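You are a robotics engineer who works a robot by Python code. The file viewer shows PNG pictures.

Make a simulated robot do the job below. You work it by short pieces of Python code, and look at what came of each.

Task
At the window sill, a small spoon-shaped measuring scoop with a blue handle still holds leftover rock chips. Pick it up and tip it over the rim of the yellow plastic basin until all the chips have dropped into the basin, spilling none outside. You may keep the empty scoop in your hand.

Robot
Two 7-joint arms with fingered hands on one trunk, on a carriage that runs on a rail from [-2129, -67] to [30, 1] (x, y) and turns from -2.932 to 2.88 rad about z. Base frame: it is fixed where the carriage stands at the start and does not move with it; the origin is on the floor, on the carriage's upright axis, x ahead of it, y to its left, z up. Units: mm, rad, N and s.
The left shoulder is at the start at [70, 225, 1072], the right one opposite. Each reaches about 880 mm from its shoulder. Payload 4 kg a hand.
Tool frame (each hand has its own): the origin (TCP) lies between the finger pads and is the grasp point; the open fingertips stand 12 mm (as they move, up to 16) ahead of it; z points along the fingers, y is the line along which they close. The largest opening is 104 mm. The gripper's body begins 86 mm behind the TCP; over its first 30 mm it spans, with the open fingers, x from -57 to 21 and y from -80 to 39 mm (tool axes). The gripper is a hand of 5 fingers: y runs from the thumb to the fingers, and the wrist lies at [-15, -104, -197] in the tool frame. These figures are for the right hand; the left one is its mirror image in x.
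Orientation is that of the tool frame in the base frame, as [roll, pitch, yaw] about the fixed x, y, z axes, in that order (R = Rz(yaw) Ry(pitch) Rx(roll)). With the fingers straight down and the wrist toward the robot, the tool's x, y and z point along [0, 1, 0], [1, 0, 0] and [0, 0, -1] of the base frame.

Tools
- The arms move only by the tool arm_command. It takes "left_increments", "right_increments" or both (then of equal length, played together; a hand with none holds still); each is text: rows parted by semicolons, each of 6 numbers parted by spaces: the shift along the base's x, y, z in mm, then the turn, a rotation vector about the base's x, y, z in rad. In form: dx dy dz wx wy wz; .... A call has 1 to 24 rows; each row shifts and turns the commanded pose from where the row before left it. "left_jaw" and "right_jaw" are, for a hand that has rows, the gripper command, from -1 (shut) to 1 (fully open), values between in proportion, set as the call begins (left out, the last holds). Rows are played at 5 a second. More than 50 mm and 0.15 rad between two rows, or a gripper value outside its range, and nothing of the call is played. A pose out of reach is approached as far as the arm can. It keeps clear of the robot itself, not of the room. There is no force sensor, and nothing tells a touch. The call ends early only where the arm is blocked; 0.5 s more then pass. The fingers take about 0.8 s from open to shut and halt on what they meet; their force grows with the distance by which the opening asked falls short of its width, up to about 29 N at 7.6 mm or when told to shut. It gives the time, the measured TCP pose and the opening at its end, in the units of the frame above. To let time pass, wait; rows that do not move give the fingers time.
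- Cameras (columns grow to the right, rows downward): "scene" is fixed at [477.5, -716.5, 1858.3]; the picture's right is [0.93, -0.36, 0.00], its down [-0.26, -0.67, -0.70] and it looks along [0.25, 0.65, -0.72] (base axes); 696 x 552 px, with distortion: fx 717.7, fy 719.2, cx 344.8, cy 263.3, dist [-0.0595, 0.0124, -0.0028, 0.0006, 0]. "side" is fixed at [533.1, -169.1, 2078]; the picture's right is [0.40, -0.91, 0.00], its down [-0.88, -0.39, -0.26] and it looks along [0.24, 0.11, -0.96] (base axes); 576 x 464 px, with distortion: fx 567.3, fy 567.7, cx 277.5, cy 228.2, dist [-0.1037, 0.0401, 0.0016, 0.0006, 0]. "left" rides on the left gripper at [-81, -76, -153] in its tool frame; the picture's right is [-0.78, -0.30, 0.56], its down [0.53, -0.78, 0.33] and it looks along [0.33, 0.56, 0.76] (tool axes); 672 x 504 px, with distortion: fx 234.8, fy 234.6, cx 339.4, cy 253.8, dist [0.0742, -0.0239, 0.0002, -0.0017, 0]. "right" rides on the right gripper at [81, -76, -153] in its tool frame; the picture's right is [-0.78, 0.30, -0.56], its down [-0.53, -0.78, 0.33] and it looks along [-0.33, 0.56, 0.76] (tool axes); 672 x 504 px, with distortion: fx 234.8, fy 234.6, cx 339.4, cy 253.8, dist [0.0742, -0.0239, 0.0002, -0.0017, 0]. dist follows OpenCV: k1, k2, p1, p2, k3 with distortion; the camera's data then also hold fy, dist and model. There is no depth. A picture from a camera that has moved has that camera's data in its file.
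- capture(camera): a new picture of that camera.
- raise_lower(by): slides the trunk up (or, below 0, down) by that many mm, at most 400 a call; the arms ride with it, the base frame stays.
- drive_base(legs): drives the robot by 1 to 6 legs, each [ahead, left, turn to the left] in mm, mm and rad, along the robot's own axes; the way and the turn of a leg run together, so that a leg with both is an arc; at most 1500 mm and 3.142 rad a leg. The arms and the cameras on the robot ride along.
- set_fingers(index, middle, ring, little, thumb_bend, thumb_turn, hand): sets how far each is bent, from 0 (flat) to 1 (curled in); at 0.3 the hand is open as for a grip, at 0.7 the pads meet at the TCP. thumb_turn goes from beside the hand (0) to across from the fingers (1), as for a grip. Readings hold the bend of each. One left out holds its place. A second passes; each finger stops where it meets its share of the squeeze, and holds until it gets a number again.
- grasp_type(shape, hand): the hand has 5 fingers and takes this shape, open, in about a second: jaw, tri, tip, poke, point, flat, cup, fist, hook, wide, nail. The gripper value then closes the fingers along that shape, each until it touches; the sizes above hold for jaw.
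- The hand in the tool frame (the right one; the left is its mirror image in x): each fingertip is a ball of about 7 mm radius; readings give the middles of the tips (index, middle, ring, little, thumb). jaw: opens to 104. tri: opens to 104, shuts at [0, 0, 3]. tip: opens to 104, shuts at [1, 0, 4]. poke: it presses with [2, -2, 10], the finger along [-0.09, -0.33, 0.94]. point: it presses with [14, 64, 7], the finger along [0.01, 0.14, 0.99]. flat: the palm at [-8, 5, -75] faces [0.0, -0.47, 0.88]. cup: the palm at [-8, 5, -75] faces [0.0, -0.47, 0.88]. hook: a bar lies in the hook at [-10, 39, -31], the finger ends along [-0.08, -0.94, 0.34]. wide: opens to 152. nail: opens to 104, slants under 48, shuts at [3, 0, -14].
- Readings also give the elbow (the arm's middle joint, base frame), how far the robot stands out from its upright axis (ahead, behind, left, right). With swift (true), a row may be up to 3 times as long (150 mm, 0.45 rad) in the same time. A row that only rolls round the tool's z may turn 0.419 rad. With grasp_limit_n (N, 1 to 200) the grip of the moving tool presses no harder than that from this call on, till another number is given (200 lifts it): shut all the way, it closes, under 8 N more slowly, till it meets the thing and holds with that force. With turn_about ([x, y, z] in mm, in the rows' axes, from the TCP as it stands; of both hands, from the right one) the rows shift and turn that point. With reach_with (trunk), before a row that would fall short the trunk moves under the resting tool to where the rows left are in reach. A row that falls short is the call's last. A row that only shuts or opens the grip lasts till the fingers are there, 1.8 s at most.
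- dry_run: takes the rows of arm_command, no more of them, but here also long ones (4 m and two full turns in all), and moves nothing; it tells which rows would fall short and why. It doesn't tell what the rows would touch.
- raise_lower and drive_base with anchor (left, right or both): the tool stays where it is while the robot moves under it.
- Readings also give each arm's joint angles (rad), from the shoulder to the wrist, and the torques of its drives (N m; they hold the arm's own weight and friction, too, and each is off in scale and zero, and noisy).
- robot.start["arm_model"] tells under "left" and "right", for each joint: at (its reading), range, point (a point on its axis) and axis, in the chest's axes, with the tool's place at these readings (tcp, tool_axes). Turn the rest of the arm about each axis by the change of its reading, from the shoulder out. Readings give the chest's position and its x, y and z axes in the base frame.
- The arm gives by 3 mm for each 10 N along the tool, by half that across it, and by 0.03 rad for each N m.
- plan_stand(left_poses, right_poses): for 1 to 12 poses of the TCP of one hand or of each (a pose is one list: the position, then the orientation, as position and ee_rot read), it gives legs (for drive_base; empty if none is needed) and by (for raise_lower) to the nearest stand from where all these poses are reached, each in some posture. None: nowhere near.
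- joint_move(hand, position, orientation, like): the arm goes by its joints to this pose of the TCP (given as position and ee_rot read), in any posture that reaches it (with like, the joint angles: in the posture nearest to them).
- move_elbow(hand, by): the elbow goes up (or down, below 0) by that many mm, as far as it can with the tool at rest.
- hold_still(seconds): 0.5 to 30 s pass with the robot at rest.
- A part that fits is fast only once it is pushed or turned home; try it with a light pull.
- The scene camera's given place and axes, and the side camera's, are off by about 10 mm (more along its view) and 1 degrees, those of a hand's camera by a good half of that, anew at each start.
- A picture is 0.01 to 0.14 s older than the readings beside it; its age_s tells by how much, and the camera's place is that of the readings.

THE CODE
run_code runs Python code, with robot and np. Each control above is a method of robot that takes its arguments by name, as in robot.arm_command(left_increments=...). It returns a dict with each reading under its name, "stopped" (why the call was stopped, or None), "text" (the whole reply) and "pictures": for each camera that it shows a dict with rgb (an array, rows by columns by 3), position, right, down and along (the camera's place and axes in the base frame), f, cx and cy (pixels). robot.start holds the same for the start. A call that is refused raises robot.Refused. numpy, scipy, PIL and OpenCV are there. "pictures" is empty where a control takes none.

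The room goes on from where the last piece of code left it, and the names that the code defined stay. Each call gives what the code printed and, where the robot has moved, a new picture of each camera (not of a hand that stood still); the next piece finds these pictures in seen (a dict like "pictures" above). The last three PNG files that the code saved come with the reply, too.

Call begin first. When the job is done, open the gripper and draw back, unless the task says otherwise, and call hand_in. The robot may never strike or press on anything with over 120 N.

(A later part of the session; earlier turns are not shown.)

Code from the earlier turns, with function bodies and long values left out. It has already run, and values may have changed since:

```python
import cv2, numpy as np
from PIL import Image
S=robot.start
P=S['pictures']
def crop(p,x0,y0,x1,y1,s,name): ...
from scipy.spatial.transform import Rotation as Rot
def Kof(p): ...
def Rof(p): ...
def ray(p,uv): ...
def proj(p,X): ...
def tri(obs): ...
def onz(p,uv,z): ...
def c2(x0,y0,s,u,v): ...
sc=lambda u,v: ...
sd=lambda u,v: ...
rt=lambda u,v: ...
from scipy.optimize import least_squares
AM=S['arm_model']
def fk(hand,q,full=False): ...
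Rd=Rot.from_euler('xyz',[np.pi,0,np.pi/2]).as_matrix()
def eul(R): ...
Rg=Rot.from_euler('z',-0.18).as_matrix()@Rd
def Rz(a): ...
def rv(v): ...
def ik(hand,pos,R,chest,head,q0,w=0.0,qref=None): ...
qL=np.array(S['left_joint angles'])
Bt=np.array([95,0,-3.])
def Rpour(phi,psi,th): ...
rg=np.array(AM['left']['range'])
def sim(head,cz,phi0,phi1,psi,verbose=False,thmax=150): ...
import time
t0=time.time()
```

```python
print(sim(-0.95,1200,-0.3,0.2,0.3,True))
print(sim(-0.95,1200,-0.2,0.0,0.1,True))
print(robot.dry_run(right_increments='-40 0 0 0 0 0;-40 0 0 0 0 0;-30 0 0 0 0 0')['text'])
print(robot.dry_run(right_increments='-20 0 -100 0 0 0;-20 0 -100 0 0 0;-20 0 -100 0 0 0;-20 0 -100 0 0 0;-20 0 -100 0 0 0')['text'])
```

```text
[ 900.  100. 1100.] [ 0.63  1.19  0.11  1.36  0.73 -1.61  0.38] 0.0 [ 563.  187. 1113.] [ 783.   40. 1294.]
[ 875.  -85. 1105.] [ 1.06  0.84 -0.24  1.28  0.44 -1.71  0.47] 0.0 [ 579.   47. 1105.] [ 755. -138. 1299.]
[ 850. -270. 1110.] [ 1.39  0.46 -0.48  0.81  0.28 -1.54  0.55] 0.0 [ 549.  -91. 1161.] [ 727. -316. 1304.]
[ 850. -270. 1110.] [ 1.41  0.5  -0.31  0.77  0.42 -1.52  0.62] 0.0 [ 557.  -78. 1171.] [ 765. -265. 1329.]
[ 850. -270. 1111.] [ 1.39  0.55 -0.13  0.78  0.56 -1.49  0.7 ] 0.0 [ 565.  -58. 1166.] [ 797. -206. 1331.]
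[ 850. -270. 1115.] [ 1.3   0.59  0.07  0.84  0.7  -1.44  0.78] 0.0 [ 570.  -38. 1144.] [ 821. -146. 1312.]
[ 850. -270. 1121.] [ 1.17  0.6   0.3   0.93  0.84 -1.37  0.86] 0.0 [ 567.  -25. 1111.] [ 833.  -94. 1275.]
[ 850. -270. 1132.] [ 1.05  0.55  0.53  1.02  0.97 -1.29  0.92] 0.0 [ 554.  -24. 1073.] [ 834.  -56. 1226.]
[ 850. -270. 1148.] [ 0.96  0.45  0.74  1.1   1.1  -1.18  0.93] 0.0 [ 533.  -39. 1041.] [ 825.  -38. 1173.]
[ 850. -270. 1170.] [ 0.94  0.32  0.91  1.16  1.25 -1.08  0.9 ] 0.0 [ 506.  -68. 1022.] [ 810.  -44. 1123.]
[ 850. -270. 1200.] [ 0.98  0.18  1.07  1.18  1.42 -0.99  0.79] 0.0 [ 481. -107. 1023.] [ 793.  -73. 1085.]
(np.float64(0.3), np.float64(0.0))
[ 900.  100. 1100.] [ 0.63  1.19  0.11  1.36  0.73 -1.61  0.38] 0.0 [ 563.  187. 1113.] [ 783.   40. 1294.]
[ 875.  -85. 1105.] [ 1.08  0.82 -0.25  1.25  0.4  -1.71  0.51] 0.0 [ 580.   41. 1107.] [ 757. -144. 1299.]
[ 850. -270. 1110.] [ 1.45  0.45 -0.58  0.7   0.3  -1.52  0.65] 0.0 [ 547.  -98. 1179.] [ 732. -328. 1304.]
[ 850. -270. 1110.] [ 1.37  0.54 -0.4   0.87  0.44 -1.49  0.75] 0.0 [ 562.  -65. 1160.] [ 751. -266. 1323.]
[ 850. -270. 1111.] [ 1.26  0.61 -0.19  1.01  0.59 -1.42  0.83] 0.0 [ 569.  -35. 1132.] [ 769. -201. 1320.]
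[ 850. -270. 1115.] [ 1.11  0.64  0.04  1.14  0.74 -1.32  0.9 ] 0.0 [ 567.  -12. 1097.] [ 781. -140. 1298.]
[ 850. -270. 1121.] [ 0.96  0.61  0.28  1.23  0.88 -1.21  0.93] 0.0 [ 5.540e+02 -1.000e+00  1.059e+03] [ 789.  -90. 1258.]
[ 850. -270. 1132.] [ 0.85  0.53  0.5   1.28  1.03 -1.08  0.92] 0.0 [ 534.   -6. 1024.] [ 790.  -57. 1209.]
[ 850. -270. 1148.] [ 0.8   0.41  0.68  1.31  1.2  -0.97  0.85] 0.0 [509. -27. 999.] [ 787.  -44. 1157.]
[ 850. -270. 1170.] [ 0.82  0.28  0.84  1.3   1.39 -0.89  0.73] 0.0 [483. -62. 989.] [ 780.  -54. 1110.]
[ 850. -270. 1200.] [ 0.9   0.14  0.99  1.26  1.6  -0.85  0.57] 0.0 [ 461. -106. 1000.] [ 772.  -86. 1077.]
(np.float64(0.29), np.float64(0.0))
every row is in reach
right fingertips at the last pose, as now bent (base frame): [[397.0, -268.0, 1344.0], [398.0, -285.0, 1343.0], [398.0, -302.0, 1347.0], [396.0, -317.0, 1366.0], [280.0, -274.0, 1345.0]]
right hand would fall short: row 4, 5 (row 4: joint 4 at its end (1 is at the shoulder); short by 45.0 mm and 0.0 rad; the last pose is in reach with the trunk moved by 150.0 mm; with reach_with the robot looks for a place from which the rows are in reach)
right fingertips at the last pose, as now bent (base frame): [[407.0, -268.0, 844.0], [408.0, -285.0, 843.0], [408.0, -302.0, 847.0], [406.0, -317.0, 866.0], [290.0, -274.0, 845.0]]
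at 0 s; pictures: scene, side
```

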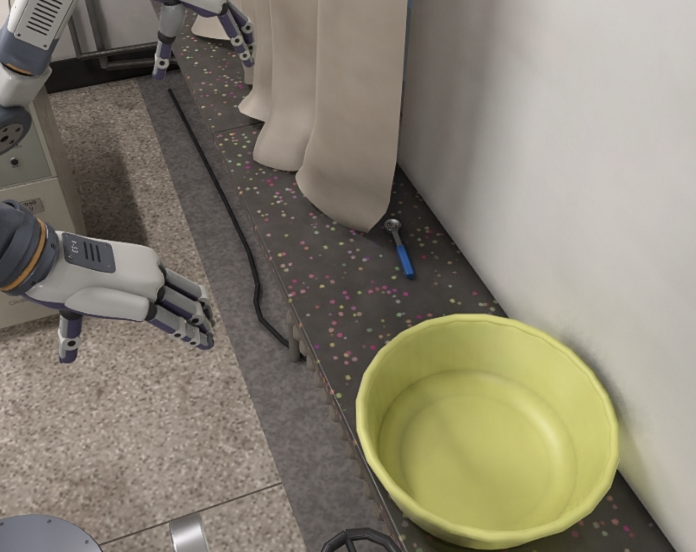

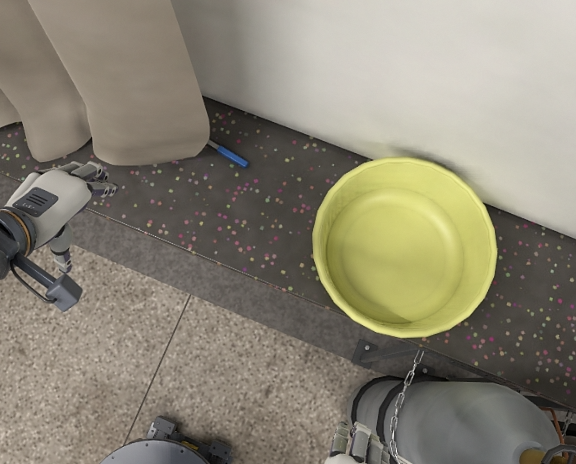

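```python
last=dict(S)
def upd(r):
    for k,v in r.items():
        if k not in('pictures',): last[k]=v
    if r.get('stopped'): print('STOPPED',r['stopped'])
    return r
def pose(h): return np.array(last[h+'_position'],float),Rot.from_euler('xyz',last[h+'_ee_rot']).as_matrix()
def rows_to(p0,R0,p1,R1,mm=30,rad=0.1):
    w=Rot.from_matrix(R1@R0.T).as_rotvec(); d=np.array(p1)-p0
    n=max(1,int(np.ceil(max(np.linalg.norm(d)/mm,np.linalg.norm(w)/rad))))
    return [np.r_[d/n,w/n]]*n
def fmt(rows): return ';'.join(' '.join('%.4f'%x for x in r) for r in rows)
def move(h,p1,R1=None,mm=30,rad=0.1,dry=False,**kw):
    p0,R0=pose(h); R1=R0 if R1 is None else R1
    rows=rows_to(p0,R0,np.array(p1,float),R1,mm,rad)
    if dry: print(robot.dry_run(**{h+'_increments':fmt(rows[:24])})['text']); return
    for i in range(0,len(rows),24):
        r=upd(robot.arm_command(**{h+'_increments':fmt(rows[i:i+24])},**kw))
        if r['stopped']: break
    return r
def st(h='left'):
    for k in ['position','ee_rot','grip_width','joint angles','elbow']: print(h,k,last[h+'_'+k])
    print('chest',last['chest position'],last['robot x, y, heading'],'t',last['clock'])
r=move('right',[340,-273,1347]);st('right')
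r=upd(robot.raise_lower(by=130));print(r['text'])
```

```text
right position [338.7, -272.0, 1347.5]
right ee_rot [3.14, 0.002, 1.57]
right grip_width 103.7
right joint angles [2.815, 0.862, -1.583, 1.531, -1.173, 2.018, -2.384]
right elbow [145.0, -470.3, 1294.1]
chest [0.4, -0.3, 1070.9] [1.9, 1.1, -0.002] t 1.4
clock: 3.5
left_position: [603.4, 131.3, 1496.5]
left_ee_rot: [3.141, -0.002, 1.573]
left_grip_width: 103.8
left_shape: jaw
left_bend: [0.3, 0.3, 0.3, 0.3, 0.3, 0.97]
left_fingertips: [[-5.4, 58.4, 2.6], [10.8, 59.6, 3.9], [28.2, 60.1, 0.1], [43.2, 56.6, -18.3], [1.1, -58.8, 1.9]]
left_joint angles: [2.313, -0.017, -0.733, 0.312, 0.778, -1.895, 0.236]
left_joint torques: [16.14, 1.25, 1.69, 3.89, -0.17, 0.84, 0.27]
left_elbow: [311.8, 205.7, 1443.3]
right_position: [338.5, -272.7, 1477.0]
right_ee_rot: [3.141, 0.002, 1.57]
right_grip_width: 103.7
right_shape: jaw
right_bend: [0.3, 0.3, 0.3, 0.3, 0.3, 0.97]
right_fingertips: [[6.1, 58.7, 2.4], [-10.9, 58.9, 4.2], [-28.1, 58.7, -0.4], [-43.0, 56.5, -19.2], [0.1, -58.9, 2.4]]
right_joint angles: [2.827, 0.864, -1.602, 1.534, -1.164, 2.009, -2.386]
right_joint torques: [7.52, -5.34, 5.35, -6.15, -0.43, -0.47, 0.08]
right_elbow: [144.7, -469.8, 1427.1]
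trunk travel left (down, up): [-697.0, 243.0]
robot x, y, heading: [1.9, 1.1, -0.002]
stands out: [679.0, 2353.0, 289.0, 540.0]
chest position: [-1.2, -0.5, 1202.3]
chest axes: [[1.0, 0.0, 0.0002], [0.0, 1.0, 0.0006], [-0.0002, -0.0006, 1.0]]
at 3 s; pictures: scene, right, left, side
```

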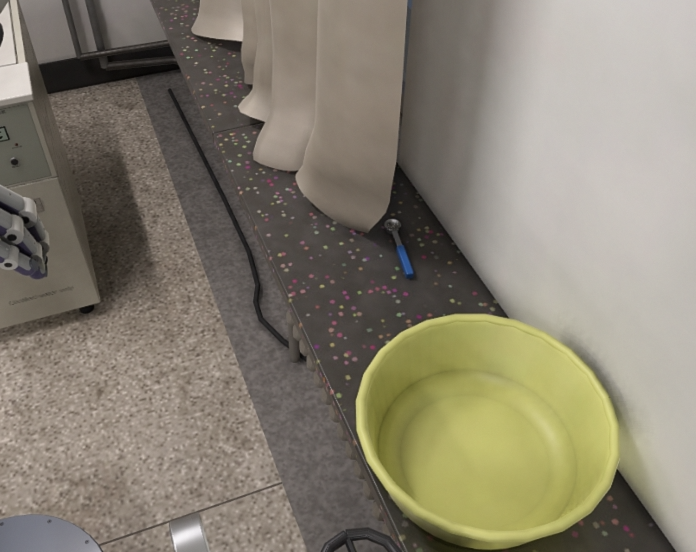

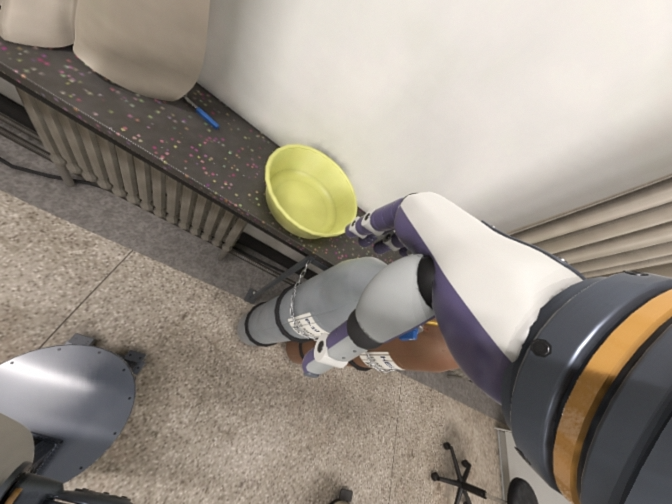

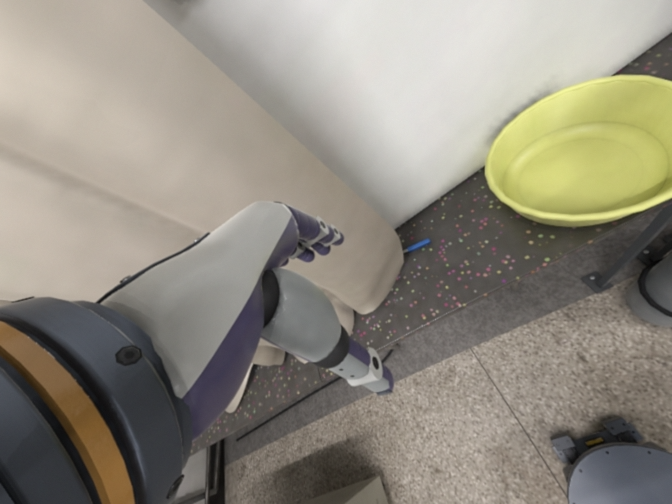

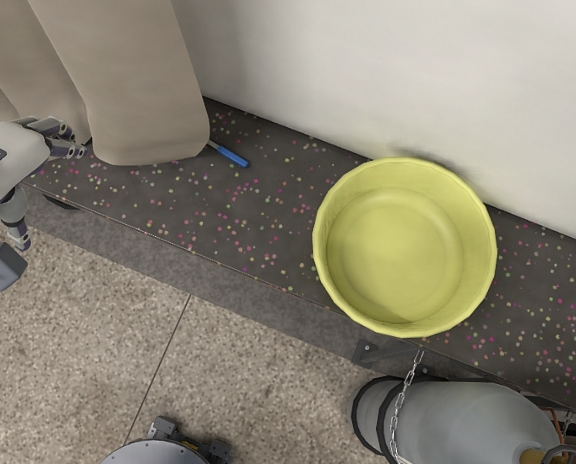

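```python
views=[]
def keep(r,h='left'):
    p=r['pictures'][h] if r.get('pictures') and h in r['pictures'] else robot.capture(camera=h)['pictures'][h]
    views.append((h,p,pose(h))); return p
r=move('left',[690,0,1230],Rd,mm=35);st();keep(r)
r=upd(robot.drive_base(legs=[[28,1,0],[0,0,-0.5]],anchor='left'));print(r['text'])
```

```text
left position [687.6, 0.8, 1232.9]
left ee_rot [3.141, 0.0, 1.573]
left grip_width 103.8
left joint angles [1.787, 0.075, -1.147, 0.984, 1.002, -1.63, 0.799]
left elbow [402.0, 233.0, 1284.4]
chest [-0.9, -0.1, 1201.2] [1.9, 1.1, -0.002] t 6.0
clock: 11.2
left_position: [687.7, 16.9, 1233.4]
left_ee_rot: [-3.14, 0.0, 1.598]
left_grip_width: 103.8
left_shape: jaw
left_bend: [0.3, 0.3, 0.3, 0.3, 0.3, 0.97]
left_fingertips: [[-5.4, 58.4, 2.6], [10.8, 59.6, 3.9], [28.2, 60.1, 0.1], [43.2, 56.6, -18.3], [1.1, -58.8, 1.9]]
left_joint angles: [1.696, 0.853, -1.037, 1.674, 1.052, -1.957, 1.054]
left_joint torques: [16.34, -2.14, 5.95, 0.71, -0.7, 0.49, 0.25]
left_elbow: [512.3, 277.7, 1244.0]
right_position: [203.8, -395.8, 1477.1]
right_ee_rot: [3.141, -0.001, 1.096]
right_grip_width: 103.7
right_shape: jaw
right_bend: [0.3, 0.3, 0.3, 0.3, 0.3, 0.97]
right_fingertips: [[6.1, 58.7, 2.4], [-10.9, 58.9, 4.2], [-28.1, 58.7, -0.4], [-43.0, 56.5, -19.2], [0.1, -58.9, 2.4]]
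right_joint angles: [2.827, 0.867, -1.602, 1.541, -1.164, 2.005, -2.384]
right_joint torques: [7.58, -5.41, 5.25, -5.95, -0.37, -0.52, 0.11]
right_elbow: [-58.5, -481.9, 1430.6]
trunk travel left (down, up): [-699.0, 241.0]
robot x, y, heading: [26.2, -1.3, -0.474]
stands out: [645.0, 2142.0, 549.0, 1263.0]
chest position: [28.3, 0.8, 1204.1]
chest axes: [[0.8895, -0.4569, 0.0001], [0.4569, 0.8895, -0.0001], [-0.0001, 0.0001, 1.0]]
at 11 s; pictures: scene, right, left, side
```

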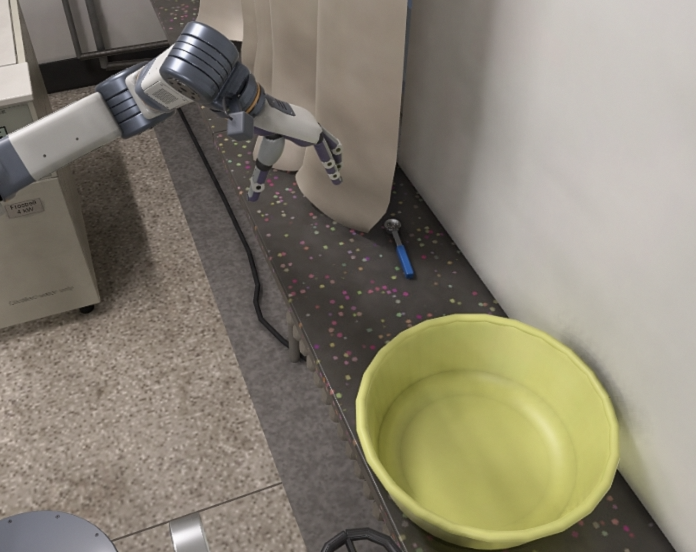

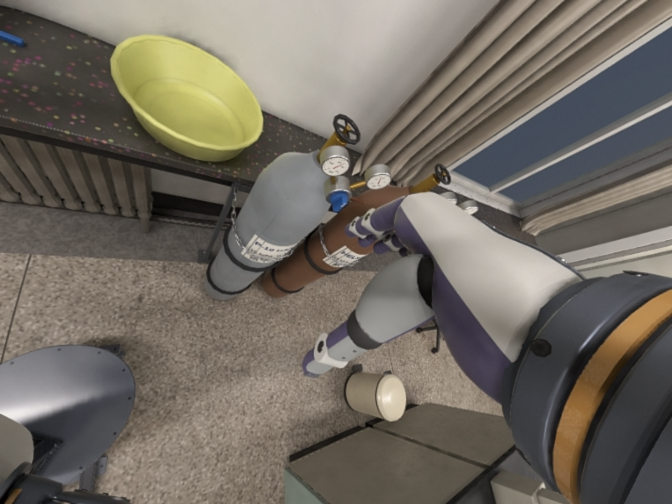

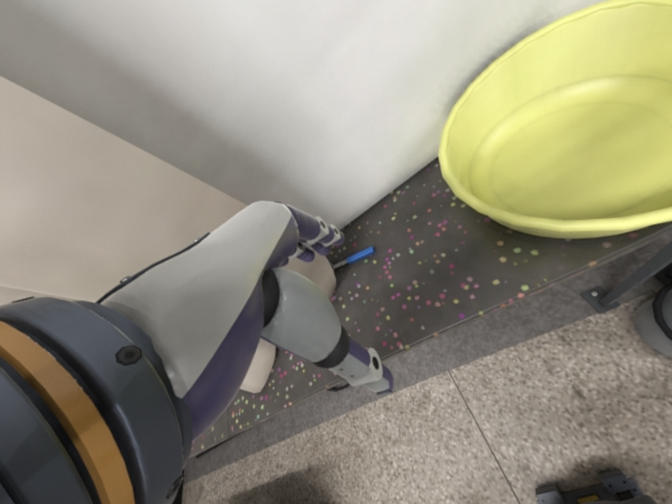

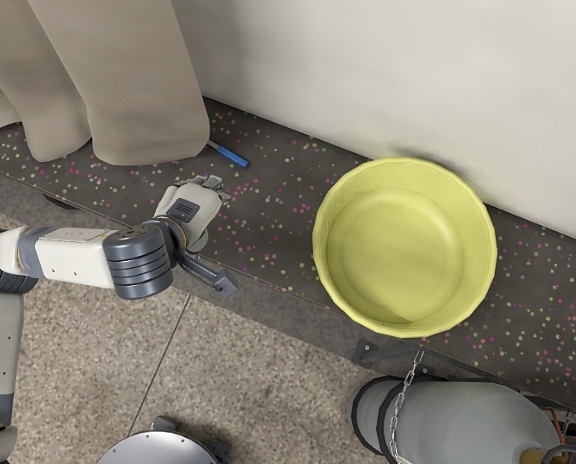

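```python
pr1=seen['right']
for zz in [1400,1200,1000,800]: print(zz,onz(pr1,(289,460),zz),onz(pr1,(425,404),zz))
r=move('left',[780,-20,1170],Rd,mm=35);st();keep(r)
r=upd(robot.drive_base(legs=[[0,0,-0.2]],anchor='left'));st();st('right')
```

```text
1400 [  88.9 -384.8 1400. ] [  92.8 -562.2 1400. ]
1200 [  14.8 -468.4 1200. ] [  22.  -800.4 1200. ]
1000 [ -59.4 -551.9 1000. ] [  -48.7 -1038.6  1000. ]
800 [-133.5 -635.5  800. ] [ -119.4 -1276.8   800. ]
left position [782.4, -18.4, 1171.9]
left ee_rot [-3.138, -0.001, 1.575]
left grip_width 103.8
left joint angles [1.639, 0.742, -1.168, 1.354, 0.958, -1.669, 0.93]
left elbow [523.5, 240.1, 1229.3]
chest [28.7, 1.1, 1205.7] [26.3, -1.3, -0.474] t 12.4
left position [780.6, -17.6, 1171.8]
left ee_rot [-3.141, 0.0, 1.571]
left grip_width 103.8
left joint angles [1.595, 1.072, -1.11, 1.548, 0.981, -1.726, 0.962]
left elbow [543.6, 248.9, 1220.7]
chest [28.3, 0.3, 1207.4] [26.1, 0.6, -0.673] t 14.7
right position [122.4, -424.1, 1477.7]
right ee_rot [3.141, 0.0, 0.896]
right grip_width 103.7
right joint angles [2.826, 0.873, -1.602, 1.552, -1.164, 2.002, -2.379]
right elbow [-154.2, -458.5, 1429.3]
chest [28.3, 0.3, 1207.4] [26.1, 0.6, -0.673] t 14.7
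at 15 s; pictures: scene, right, left, side
```

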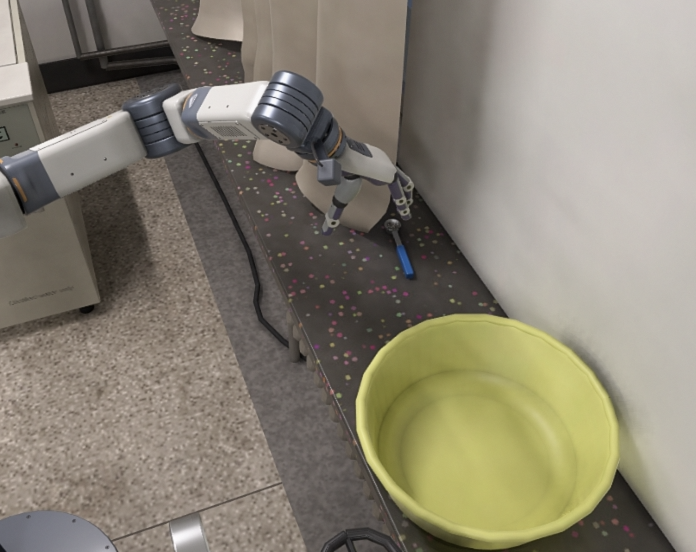

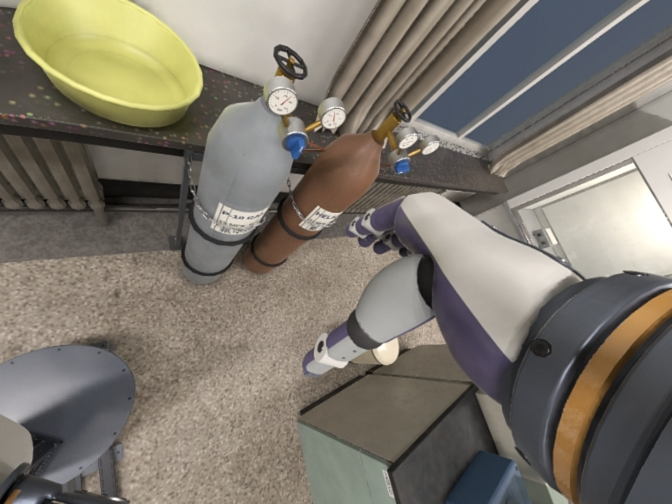

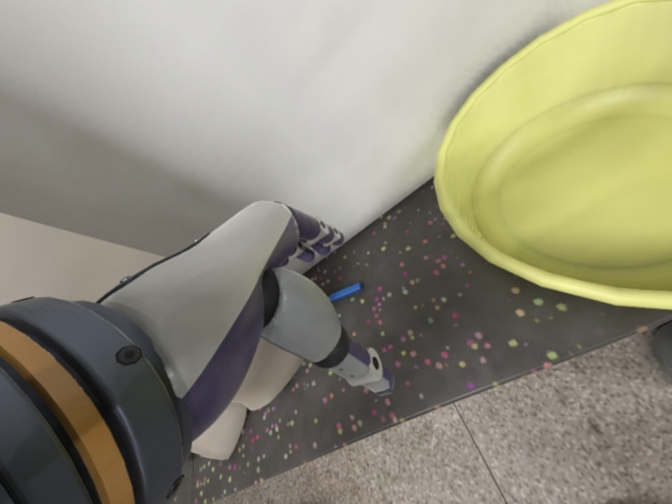

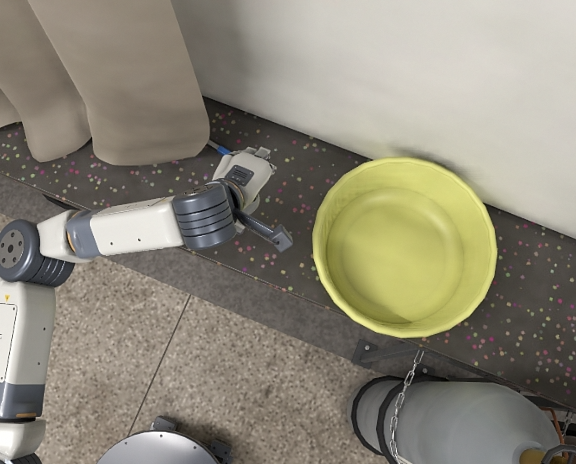

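```python
pr2=seen['right']
c,e=tri([(pr1,(289,460)),(pr2,(300,414))]);print(c,e,onz(pr2,(300,414),0),[onz(pr2,(390,468),z) for z in (700,900,1100)])
if np.linalg.norm(c[:2])>800:
    r=upd(robot.drive_base(legs=[[0,0,-0.28]],anchor='left'));st();st('right')
```

```text
[-412.2 -954.    46.4] [3.4, 3.4] [-427.1 -976.4    0. ] [array([ -529.3, -1023. ,   700. ]), array([-390.8, -870.1,  900. ]), array([-252.2, -717.3, 1100. ])]
left position [781.0, -14.7, 1171.5]
left ee_rot [-3.14, 0.002, 1.576]
left grip_width 103.8
left joint angles [1.52, 1.539, -1.023, 1.724, 1.058, -1.737, 0.962]
left elbow [544.6, 251.9, 1211.3]
chest [28.2, 0.4, 1207.4] [28.5, -0.5, -0.951] t 17.6
right position [3.7, -433.4, 1478.3]
right ee_rot [3.14, 0.0, 0.618]
right grip_width 103.7
right joint angles [2.826, 0.873, -1.602, 1.552, -1.164, 2.004, -2.379]
right elbow [-273.0, -389.8, 1428.6]
chest [28.2, 0.4, 1207.4] [28.5, -0.5, -0.951] t 17.6
at 18 s; pictures: scene, right, side
```

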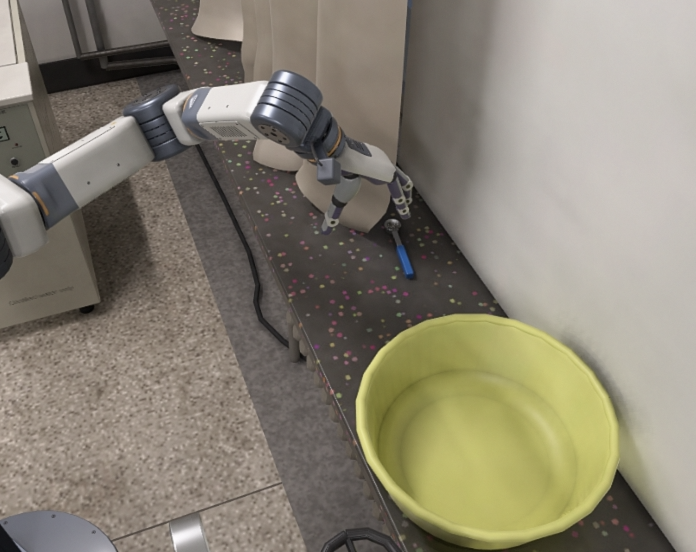

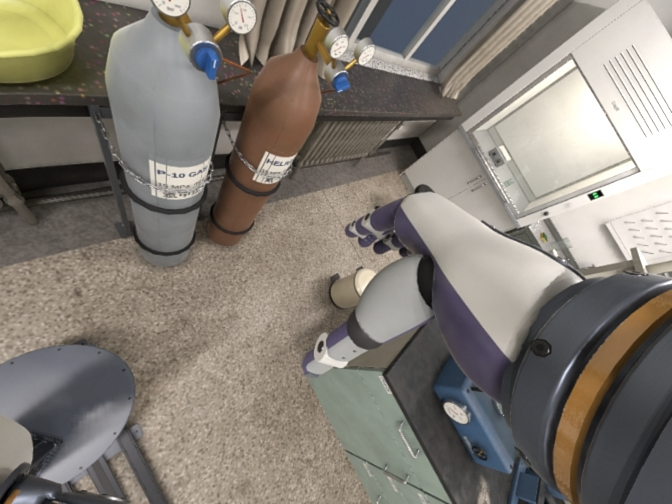

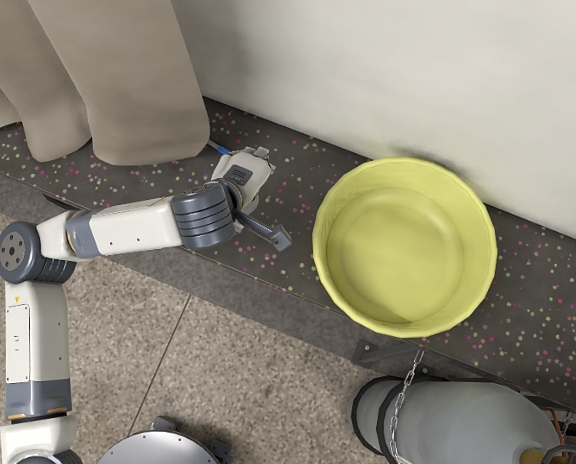

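```python
views=[]
keep({})
r=move('left',[840,10,1060],Rz(0.5)@Rd,mm=30);keep(r);st()
r=move('left',[850,20,1010],Rz(0.0)@Rd,mm=30);keep(r);st()
r=move('left',[890,10,1010],Rz(-0.3)@Rd,mm=30);keep(r);st()
for i in (1,2):
    Image.fromarray(cv2.resize(views[i][1]['rgb'],None,fx=2,fy=2,interpolation=cv2.INTER_CUBIC)).save('v%d.png'%i)
```

```text
left position [842.1, 8.3, 1058.6]
left ee_rot [-3.141, -0.003, 2.071]
left grip_width 103.8
left joint angles [1.319, 1.468, -1.147, 1.527, 0.89, -1.67, 1.41]
left elbow [555.4, 225.8, 1201.6]
chest [27.9, 0.4, 1207.4] [28.5, -0.5, -0.951] t 19.8
left position [847.5, 20.0, 1008.5]
left ee_rot [3.14, 0.0, 1.569]
left grip_width 103.8
left joint angles [1.196, 1.639, -1.223, 1.583, 1.056, -1.161, 1.018]
left elbow [525.7, 274.2, 1217.5]
chest [28.1, 0.3, 1207.4] [28.5, -0.5, -0.951] t 22.2
left position [892.3, 11.3, 1011.9]
left ee_rot [3.139, -0.002, 1.271]
left grip_width 103.8
left joint angles [1.206, 1.557, -1.192, 1.325, 1.267, -0.998, 0.503]
left elbow [543.2, 253.0, 1206.6]
chest [28.4, 0.4, 1207.4] [28.5, -0.5, -0.951] t 23.1
at 23 s; pictures: scene, left, side, v1.png, v2.png
```

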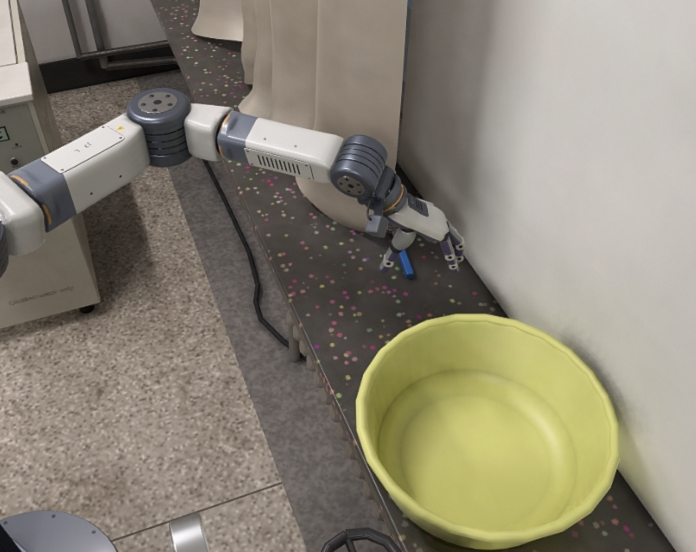

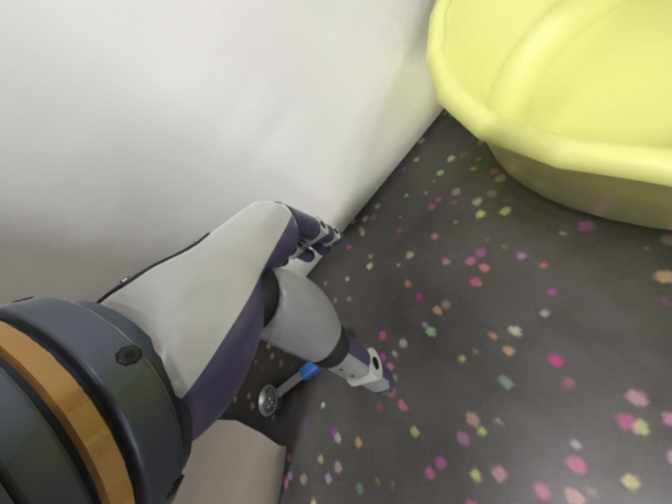

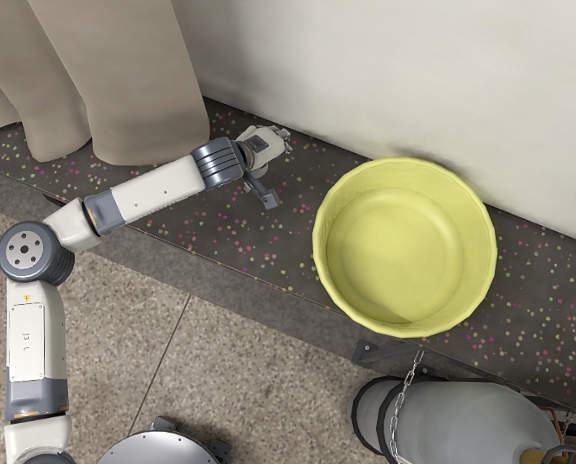

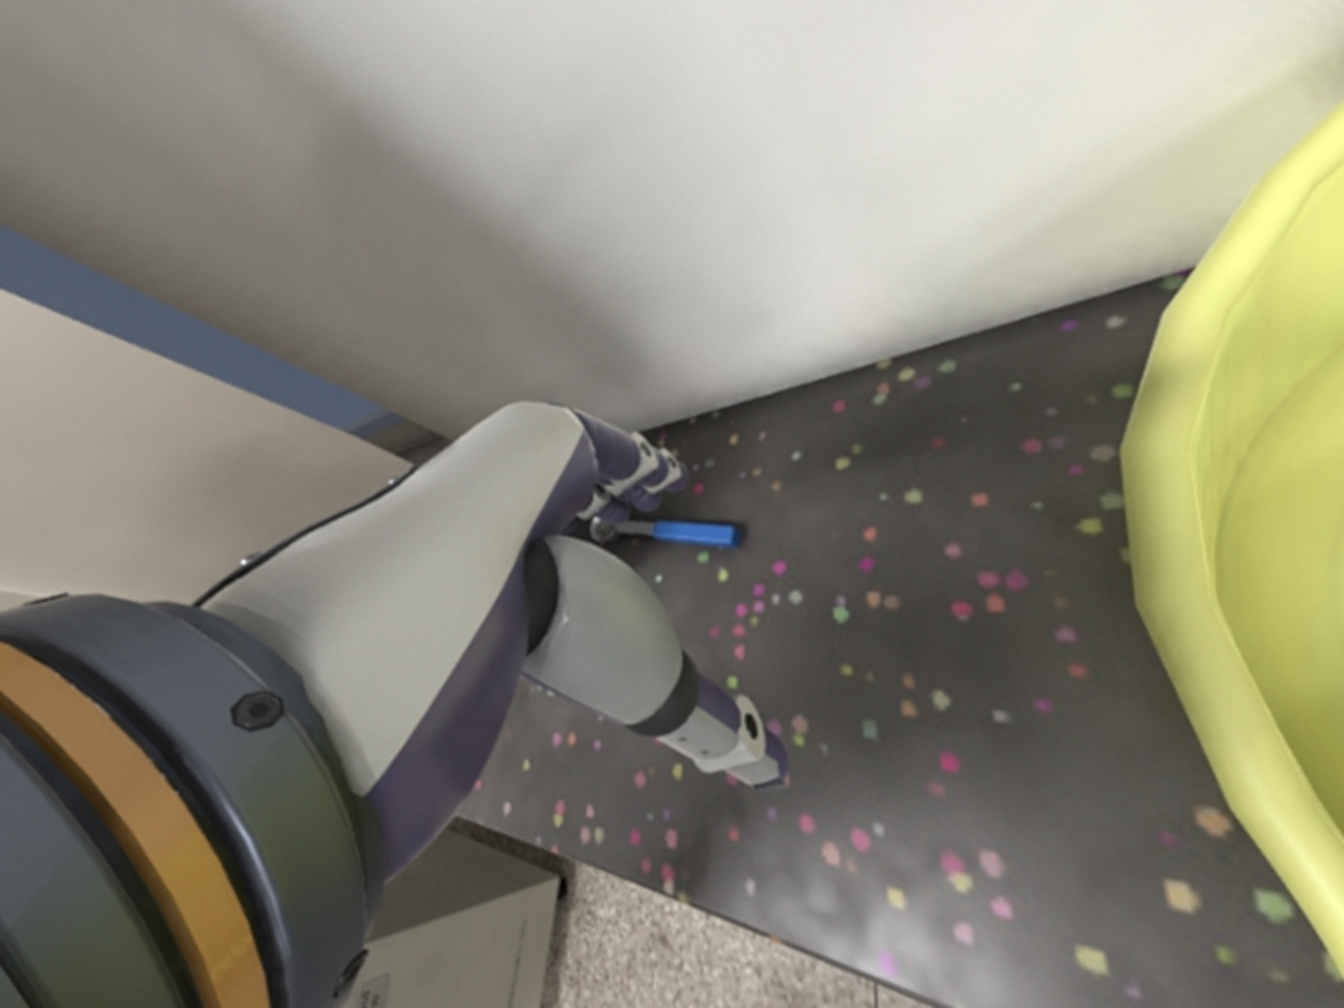

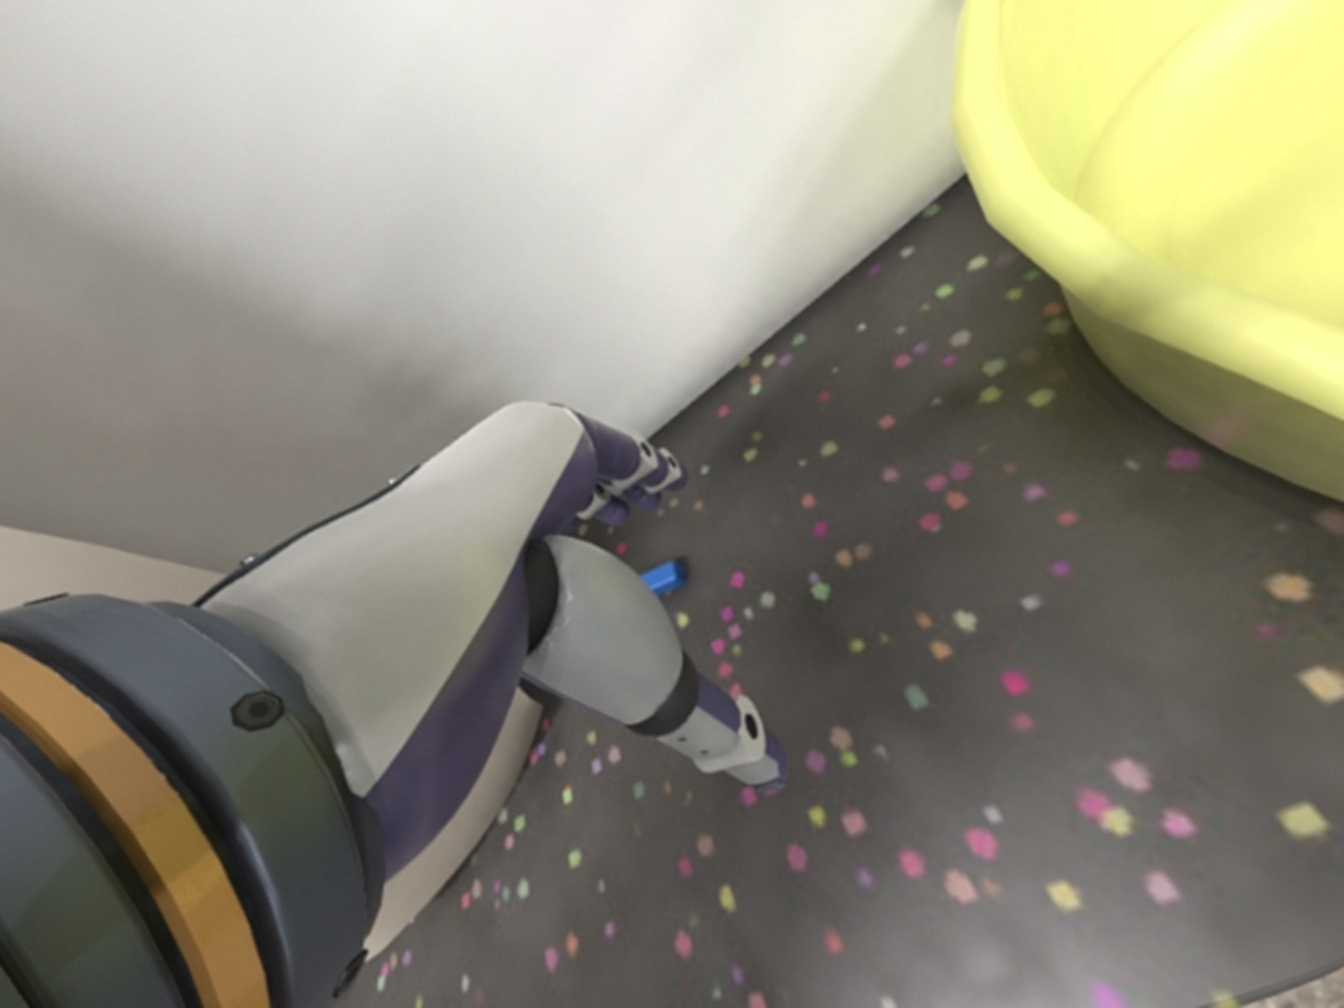

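```python
r=move('left',[880,20,1010],rv([0,-0.5,0])@Rz(0.3)@Rd,mm=30);keep(r);st()
r=move('left',[860,-10,1010],rv([-0.4,0,0])@Rz(0.5)@Rd,mm=30);keep(r);st()
r=move('left',[870,60,1030],rv([0.35,0,0])@Rz(-0.2)@Rd,mm=30);keep(r);st()
r=move('left',[870,70,990],Rz(0.45)@Rd,mm=30);keep(r);st()
for i in (4,5,6):
    Image.fromarray(cv2.resize(views[i][1]['rgb'],None,fx=1.5,fy=1.5,interpolation=cv2.INTER_CUBIC)).save('v%d.png'%i)
```

```text
left position [877.9, 20.7, 1011.3]
left ee_rot [2.663, 0.152, 1.832]
left grip_width 103.8
left joint angles [1.08, 1.63, -1.321, 1.761, 0.368, -1.206, 1.841]
left elbow [530.5, 271.5, 1210.7]
chest [28.1, 0.2, 1207.4] [28.5, -0.5, -0.951] t 25.1
left position [859.1, -11.1, 1010.2]
left ee_rot [-2.943, 0.345, 2.104]
left grip_width 103.8
left joint angles [1.175, 1.59, -1.183, 1.501, 1.162, -1.178, 1.562]
left elbow [539.0, 261.7, 1210.3]
chest [28.2, 0.3, 1207.4] [28.5, -0.5, -0.951] t 27.0
left position [870.7, 59.0, 1029.3]
left ee_rot [-3.065, -0.344, 1.361]
left grip_width 103.8
left joint angles [1.192, 1.548, -1.124, 1.442, 0.958, -1.356, 0.576]
left elbow [542.7, 248.4, 1204.8]
chest [28.1, 0.4, 1207.4] [28.5, -0.5, -0.951] t 29.6
left position [870.1, 70.9, 988.9]
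left ee_rot [3.14, -0.002, 2.015]
left grip_width 103.8
left joint angles [1.1, 1.587, -1.171, 1.457, 0.951, -1.333, 1.368]
left elbow [538.4, 261.2, 1208.4]
chest [28.1, 0.3, 1207.4] [28.5, -0.5, -0.951] t 31.6
at 32 s; pictures: scene, left, side, v4.png, v5.png, v6.png
```

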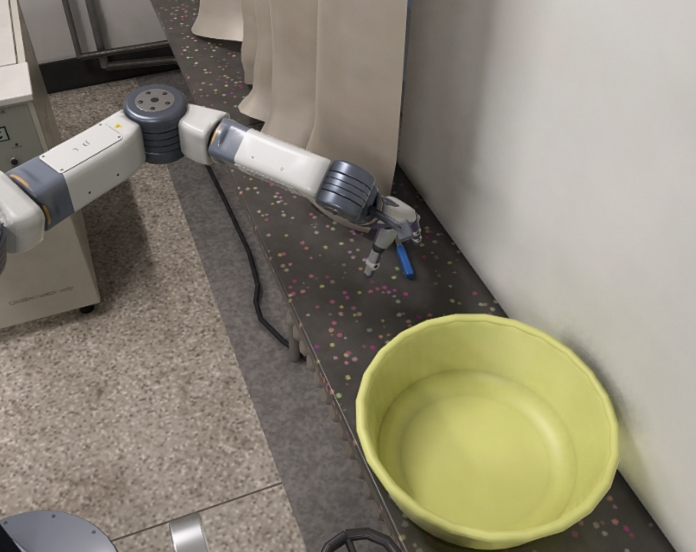

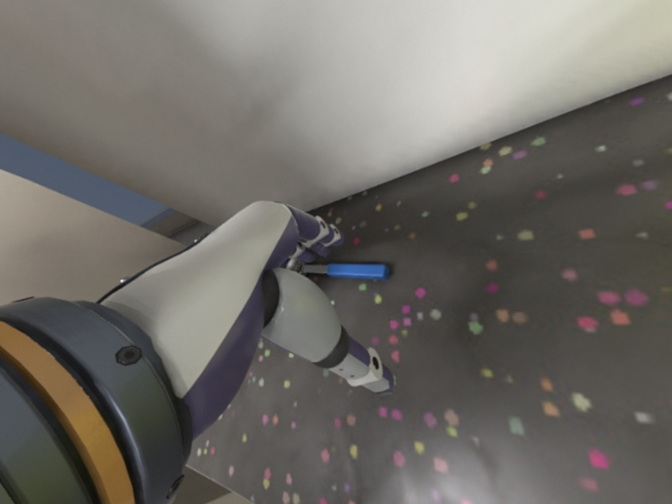

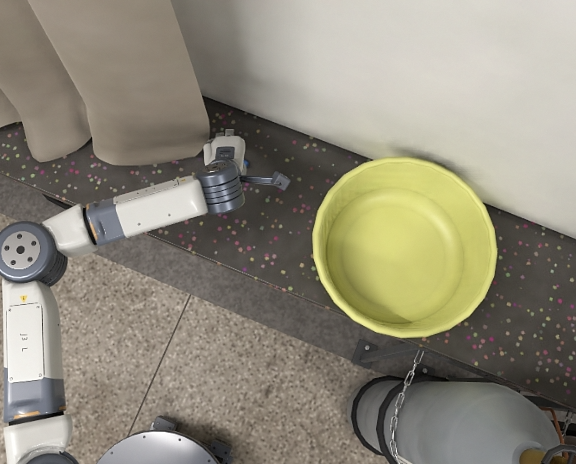

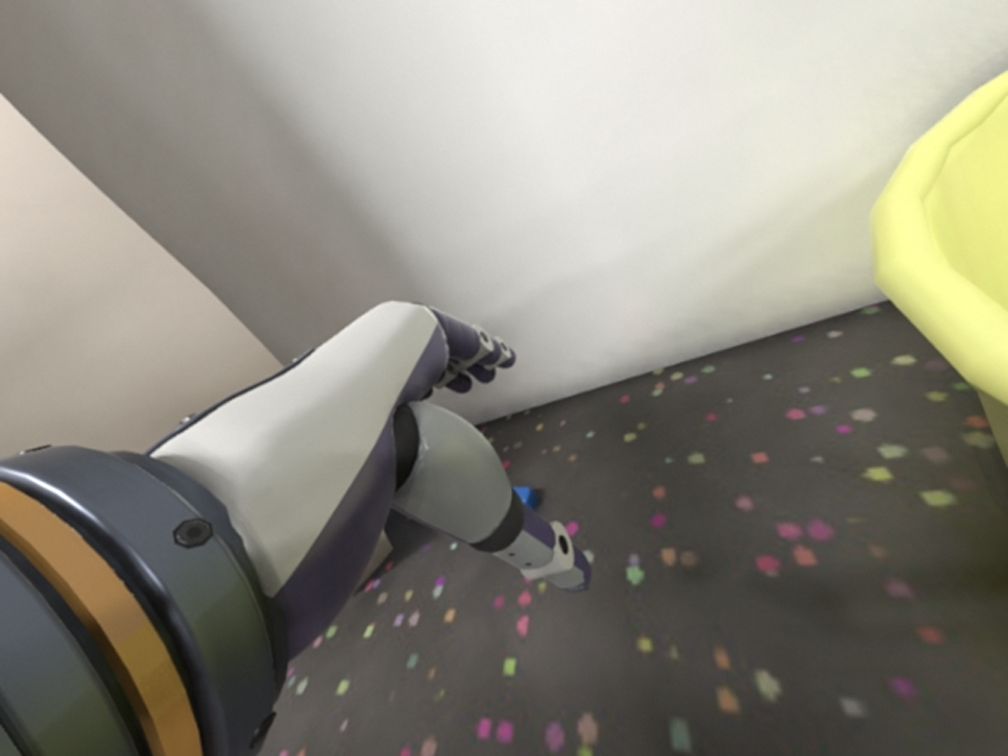

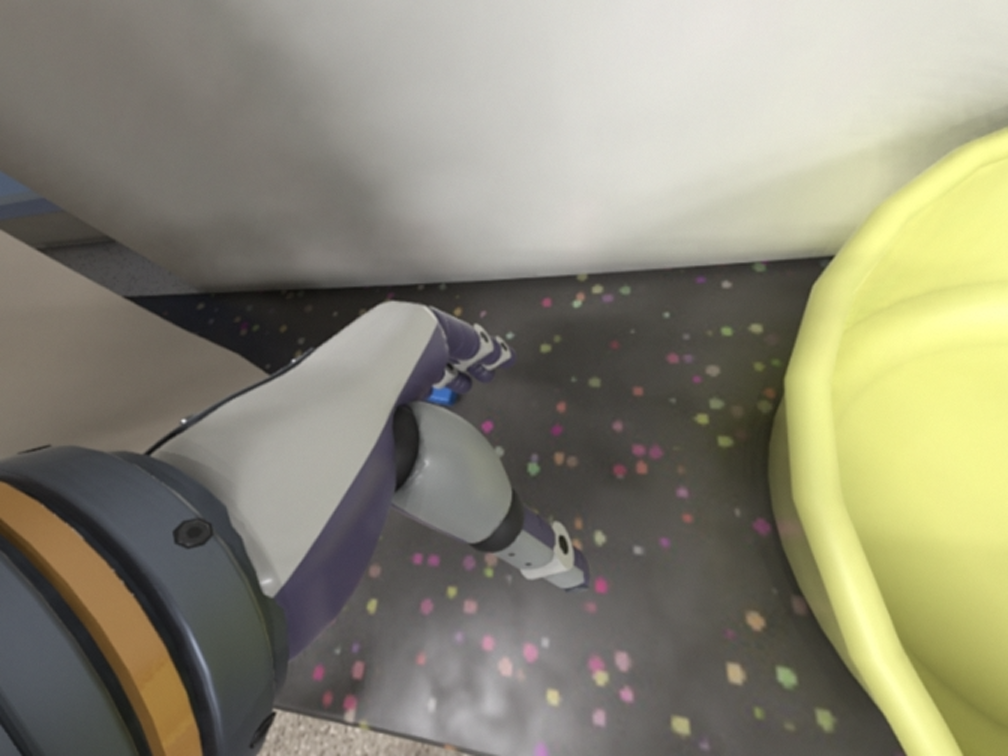

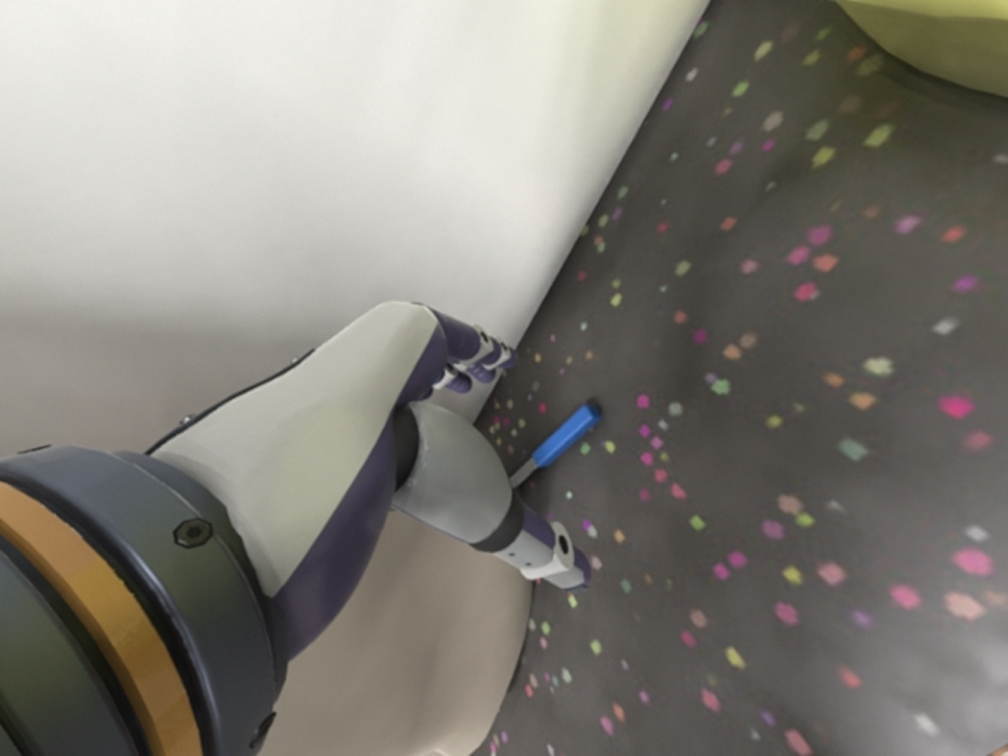

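```python
from scipy import ndimage as ndi
X0,X1,Y0,Y1=700,1050,-160,260
def ortho(p,z,s=1.0,b=None):
    x0,x1,y0,y1=b or (X0,X1,Y0,Y1)
    ys=np.arange(y1,y0,-1/s);xs=np.arange(x1,x0,-1/s)
    YY,XX=np.meshgrid(ys,xs)
    G=np.stack([XX,YY,np.full_like(XX,z)],-1).reshape(-1,3)
    uv=proj(p,G).reshape(XX.shape+(2,)).astype(np.float32)
    Xc=(G-p['position'])@Rof(p).T
    bad=((Xc[:,2]<1)|(np.hypot(Xc[:,0],Xc[:,1])/np.abs(Xc[:,2])>1.75)).reshape(XX.shape)
    uv[bad]=-10
    return cv2.remap(p['rgb'],uv[...,0],uv[...,1],cv2.INTER_CUBIC)
def blobs(p,z):
    o=ortho(p,z).astype(np.float32)
    g=o.max(2)
    d=ndi.gaussian_filter(g,2.0)-ndi.median_filter(g,19)
    bg=ndi.median_filter(g,19)
    ring=ndi.maximum_filter(bg,13)-ndi.minimum_filter(bg,13)
    mx=(d==ndi.maximum_filter(d,9))&(d>22)&(bg<125)&(bg>15)&(ring<22)
    out=[]
    for i,j in zip(*np.nonzero(mx)):
        if min(i,j)<8 or i>=d.shape[0]-8 or j>=d.shape[1]-8: continue
        w=np.clip(d[i-5:i+6,j-5:j+6]-0.5*d[i,j],0,None);a=np.arange(-5,6)
        ii=i+(w.sum(1)@a)/w.sum();jj=j+(w.sum(0)@a)/w.sum()
        X=np.array([X1-ii,Y1-jj,z]);out.append(np.r_[X[:2],proj(p,X)[0],o[i,j]])
    return np.array(out)
allv=[v[1] for v in views]+[P['scene'],P['side']]
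BL=[blobs(p,908) for p in allv]
print([len(b) for b in BL])
ims=[ortho(p,908) for p in allv]
Image.fromarray(np.vstack([np.hstack(ims[0:4]),np.hstack(ims[4:8]),np.hstack(ims[8:10]+[ims[0]*0]*2)])).save('o.png')
```

```text
[78, 65, 81, 66, 57, 45, 87, 66, 82, 103]
at 32 s; pictures: o.png
```

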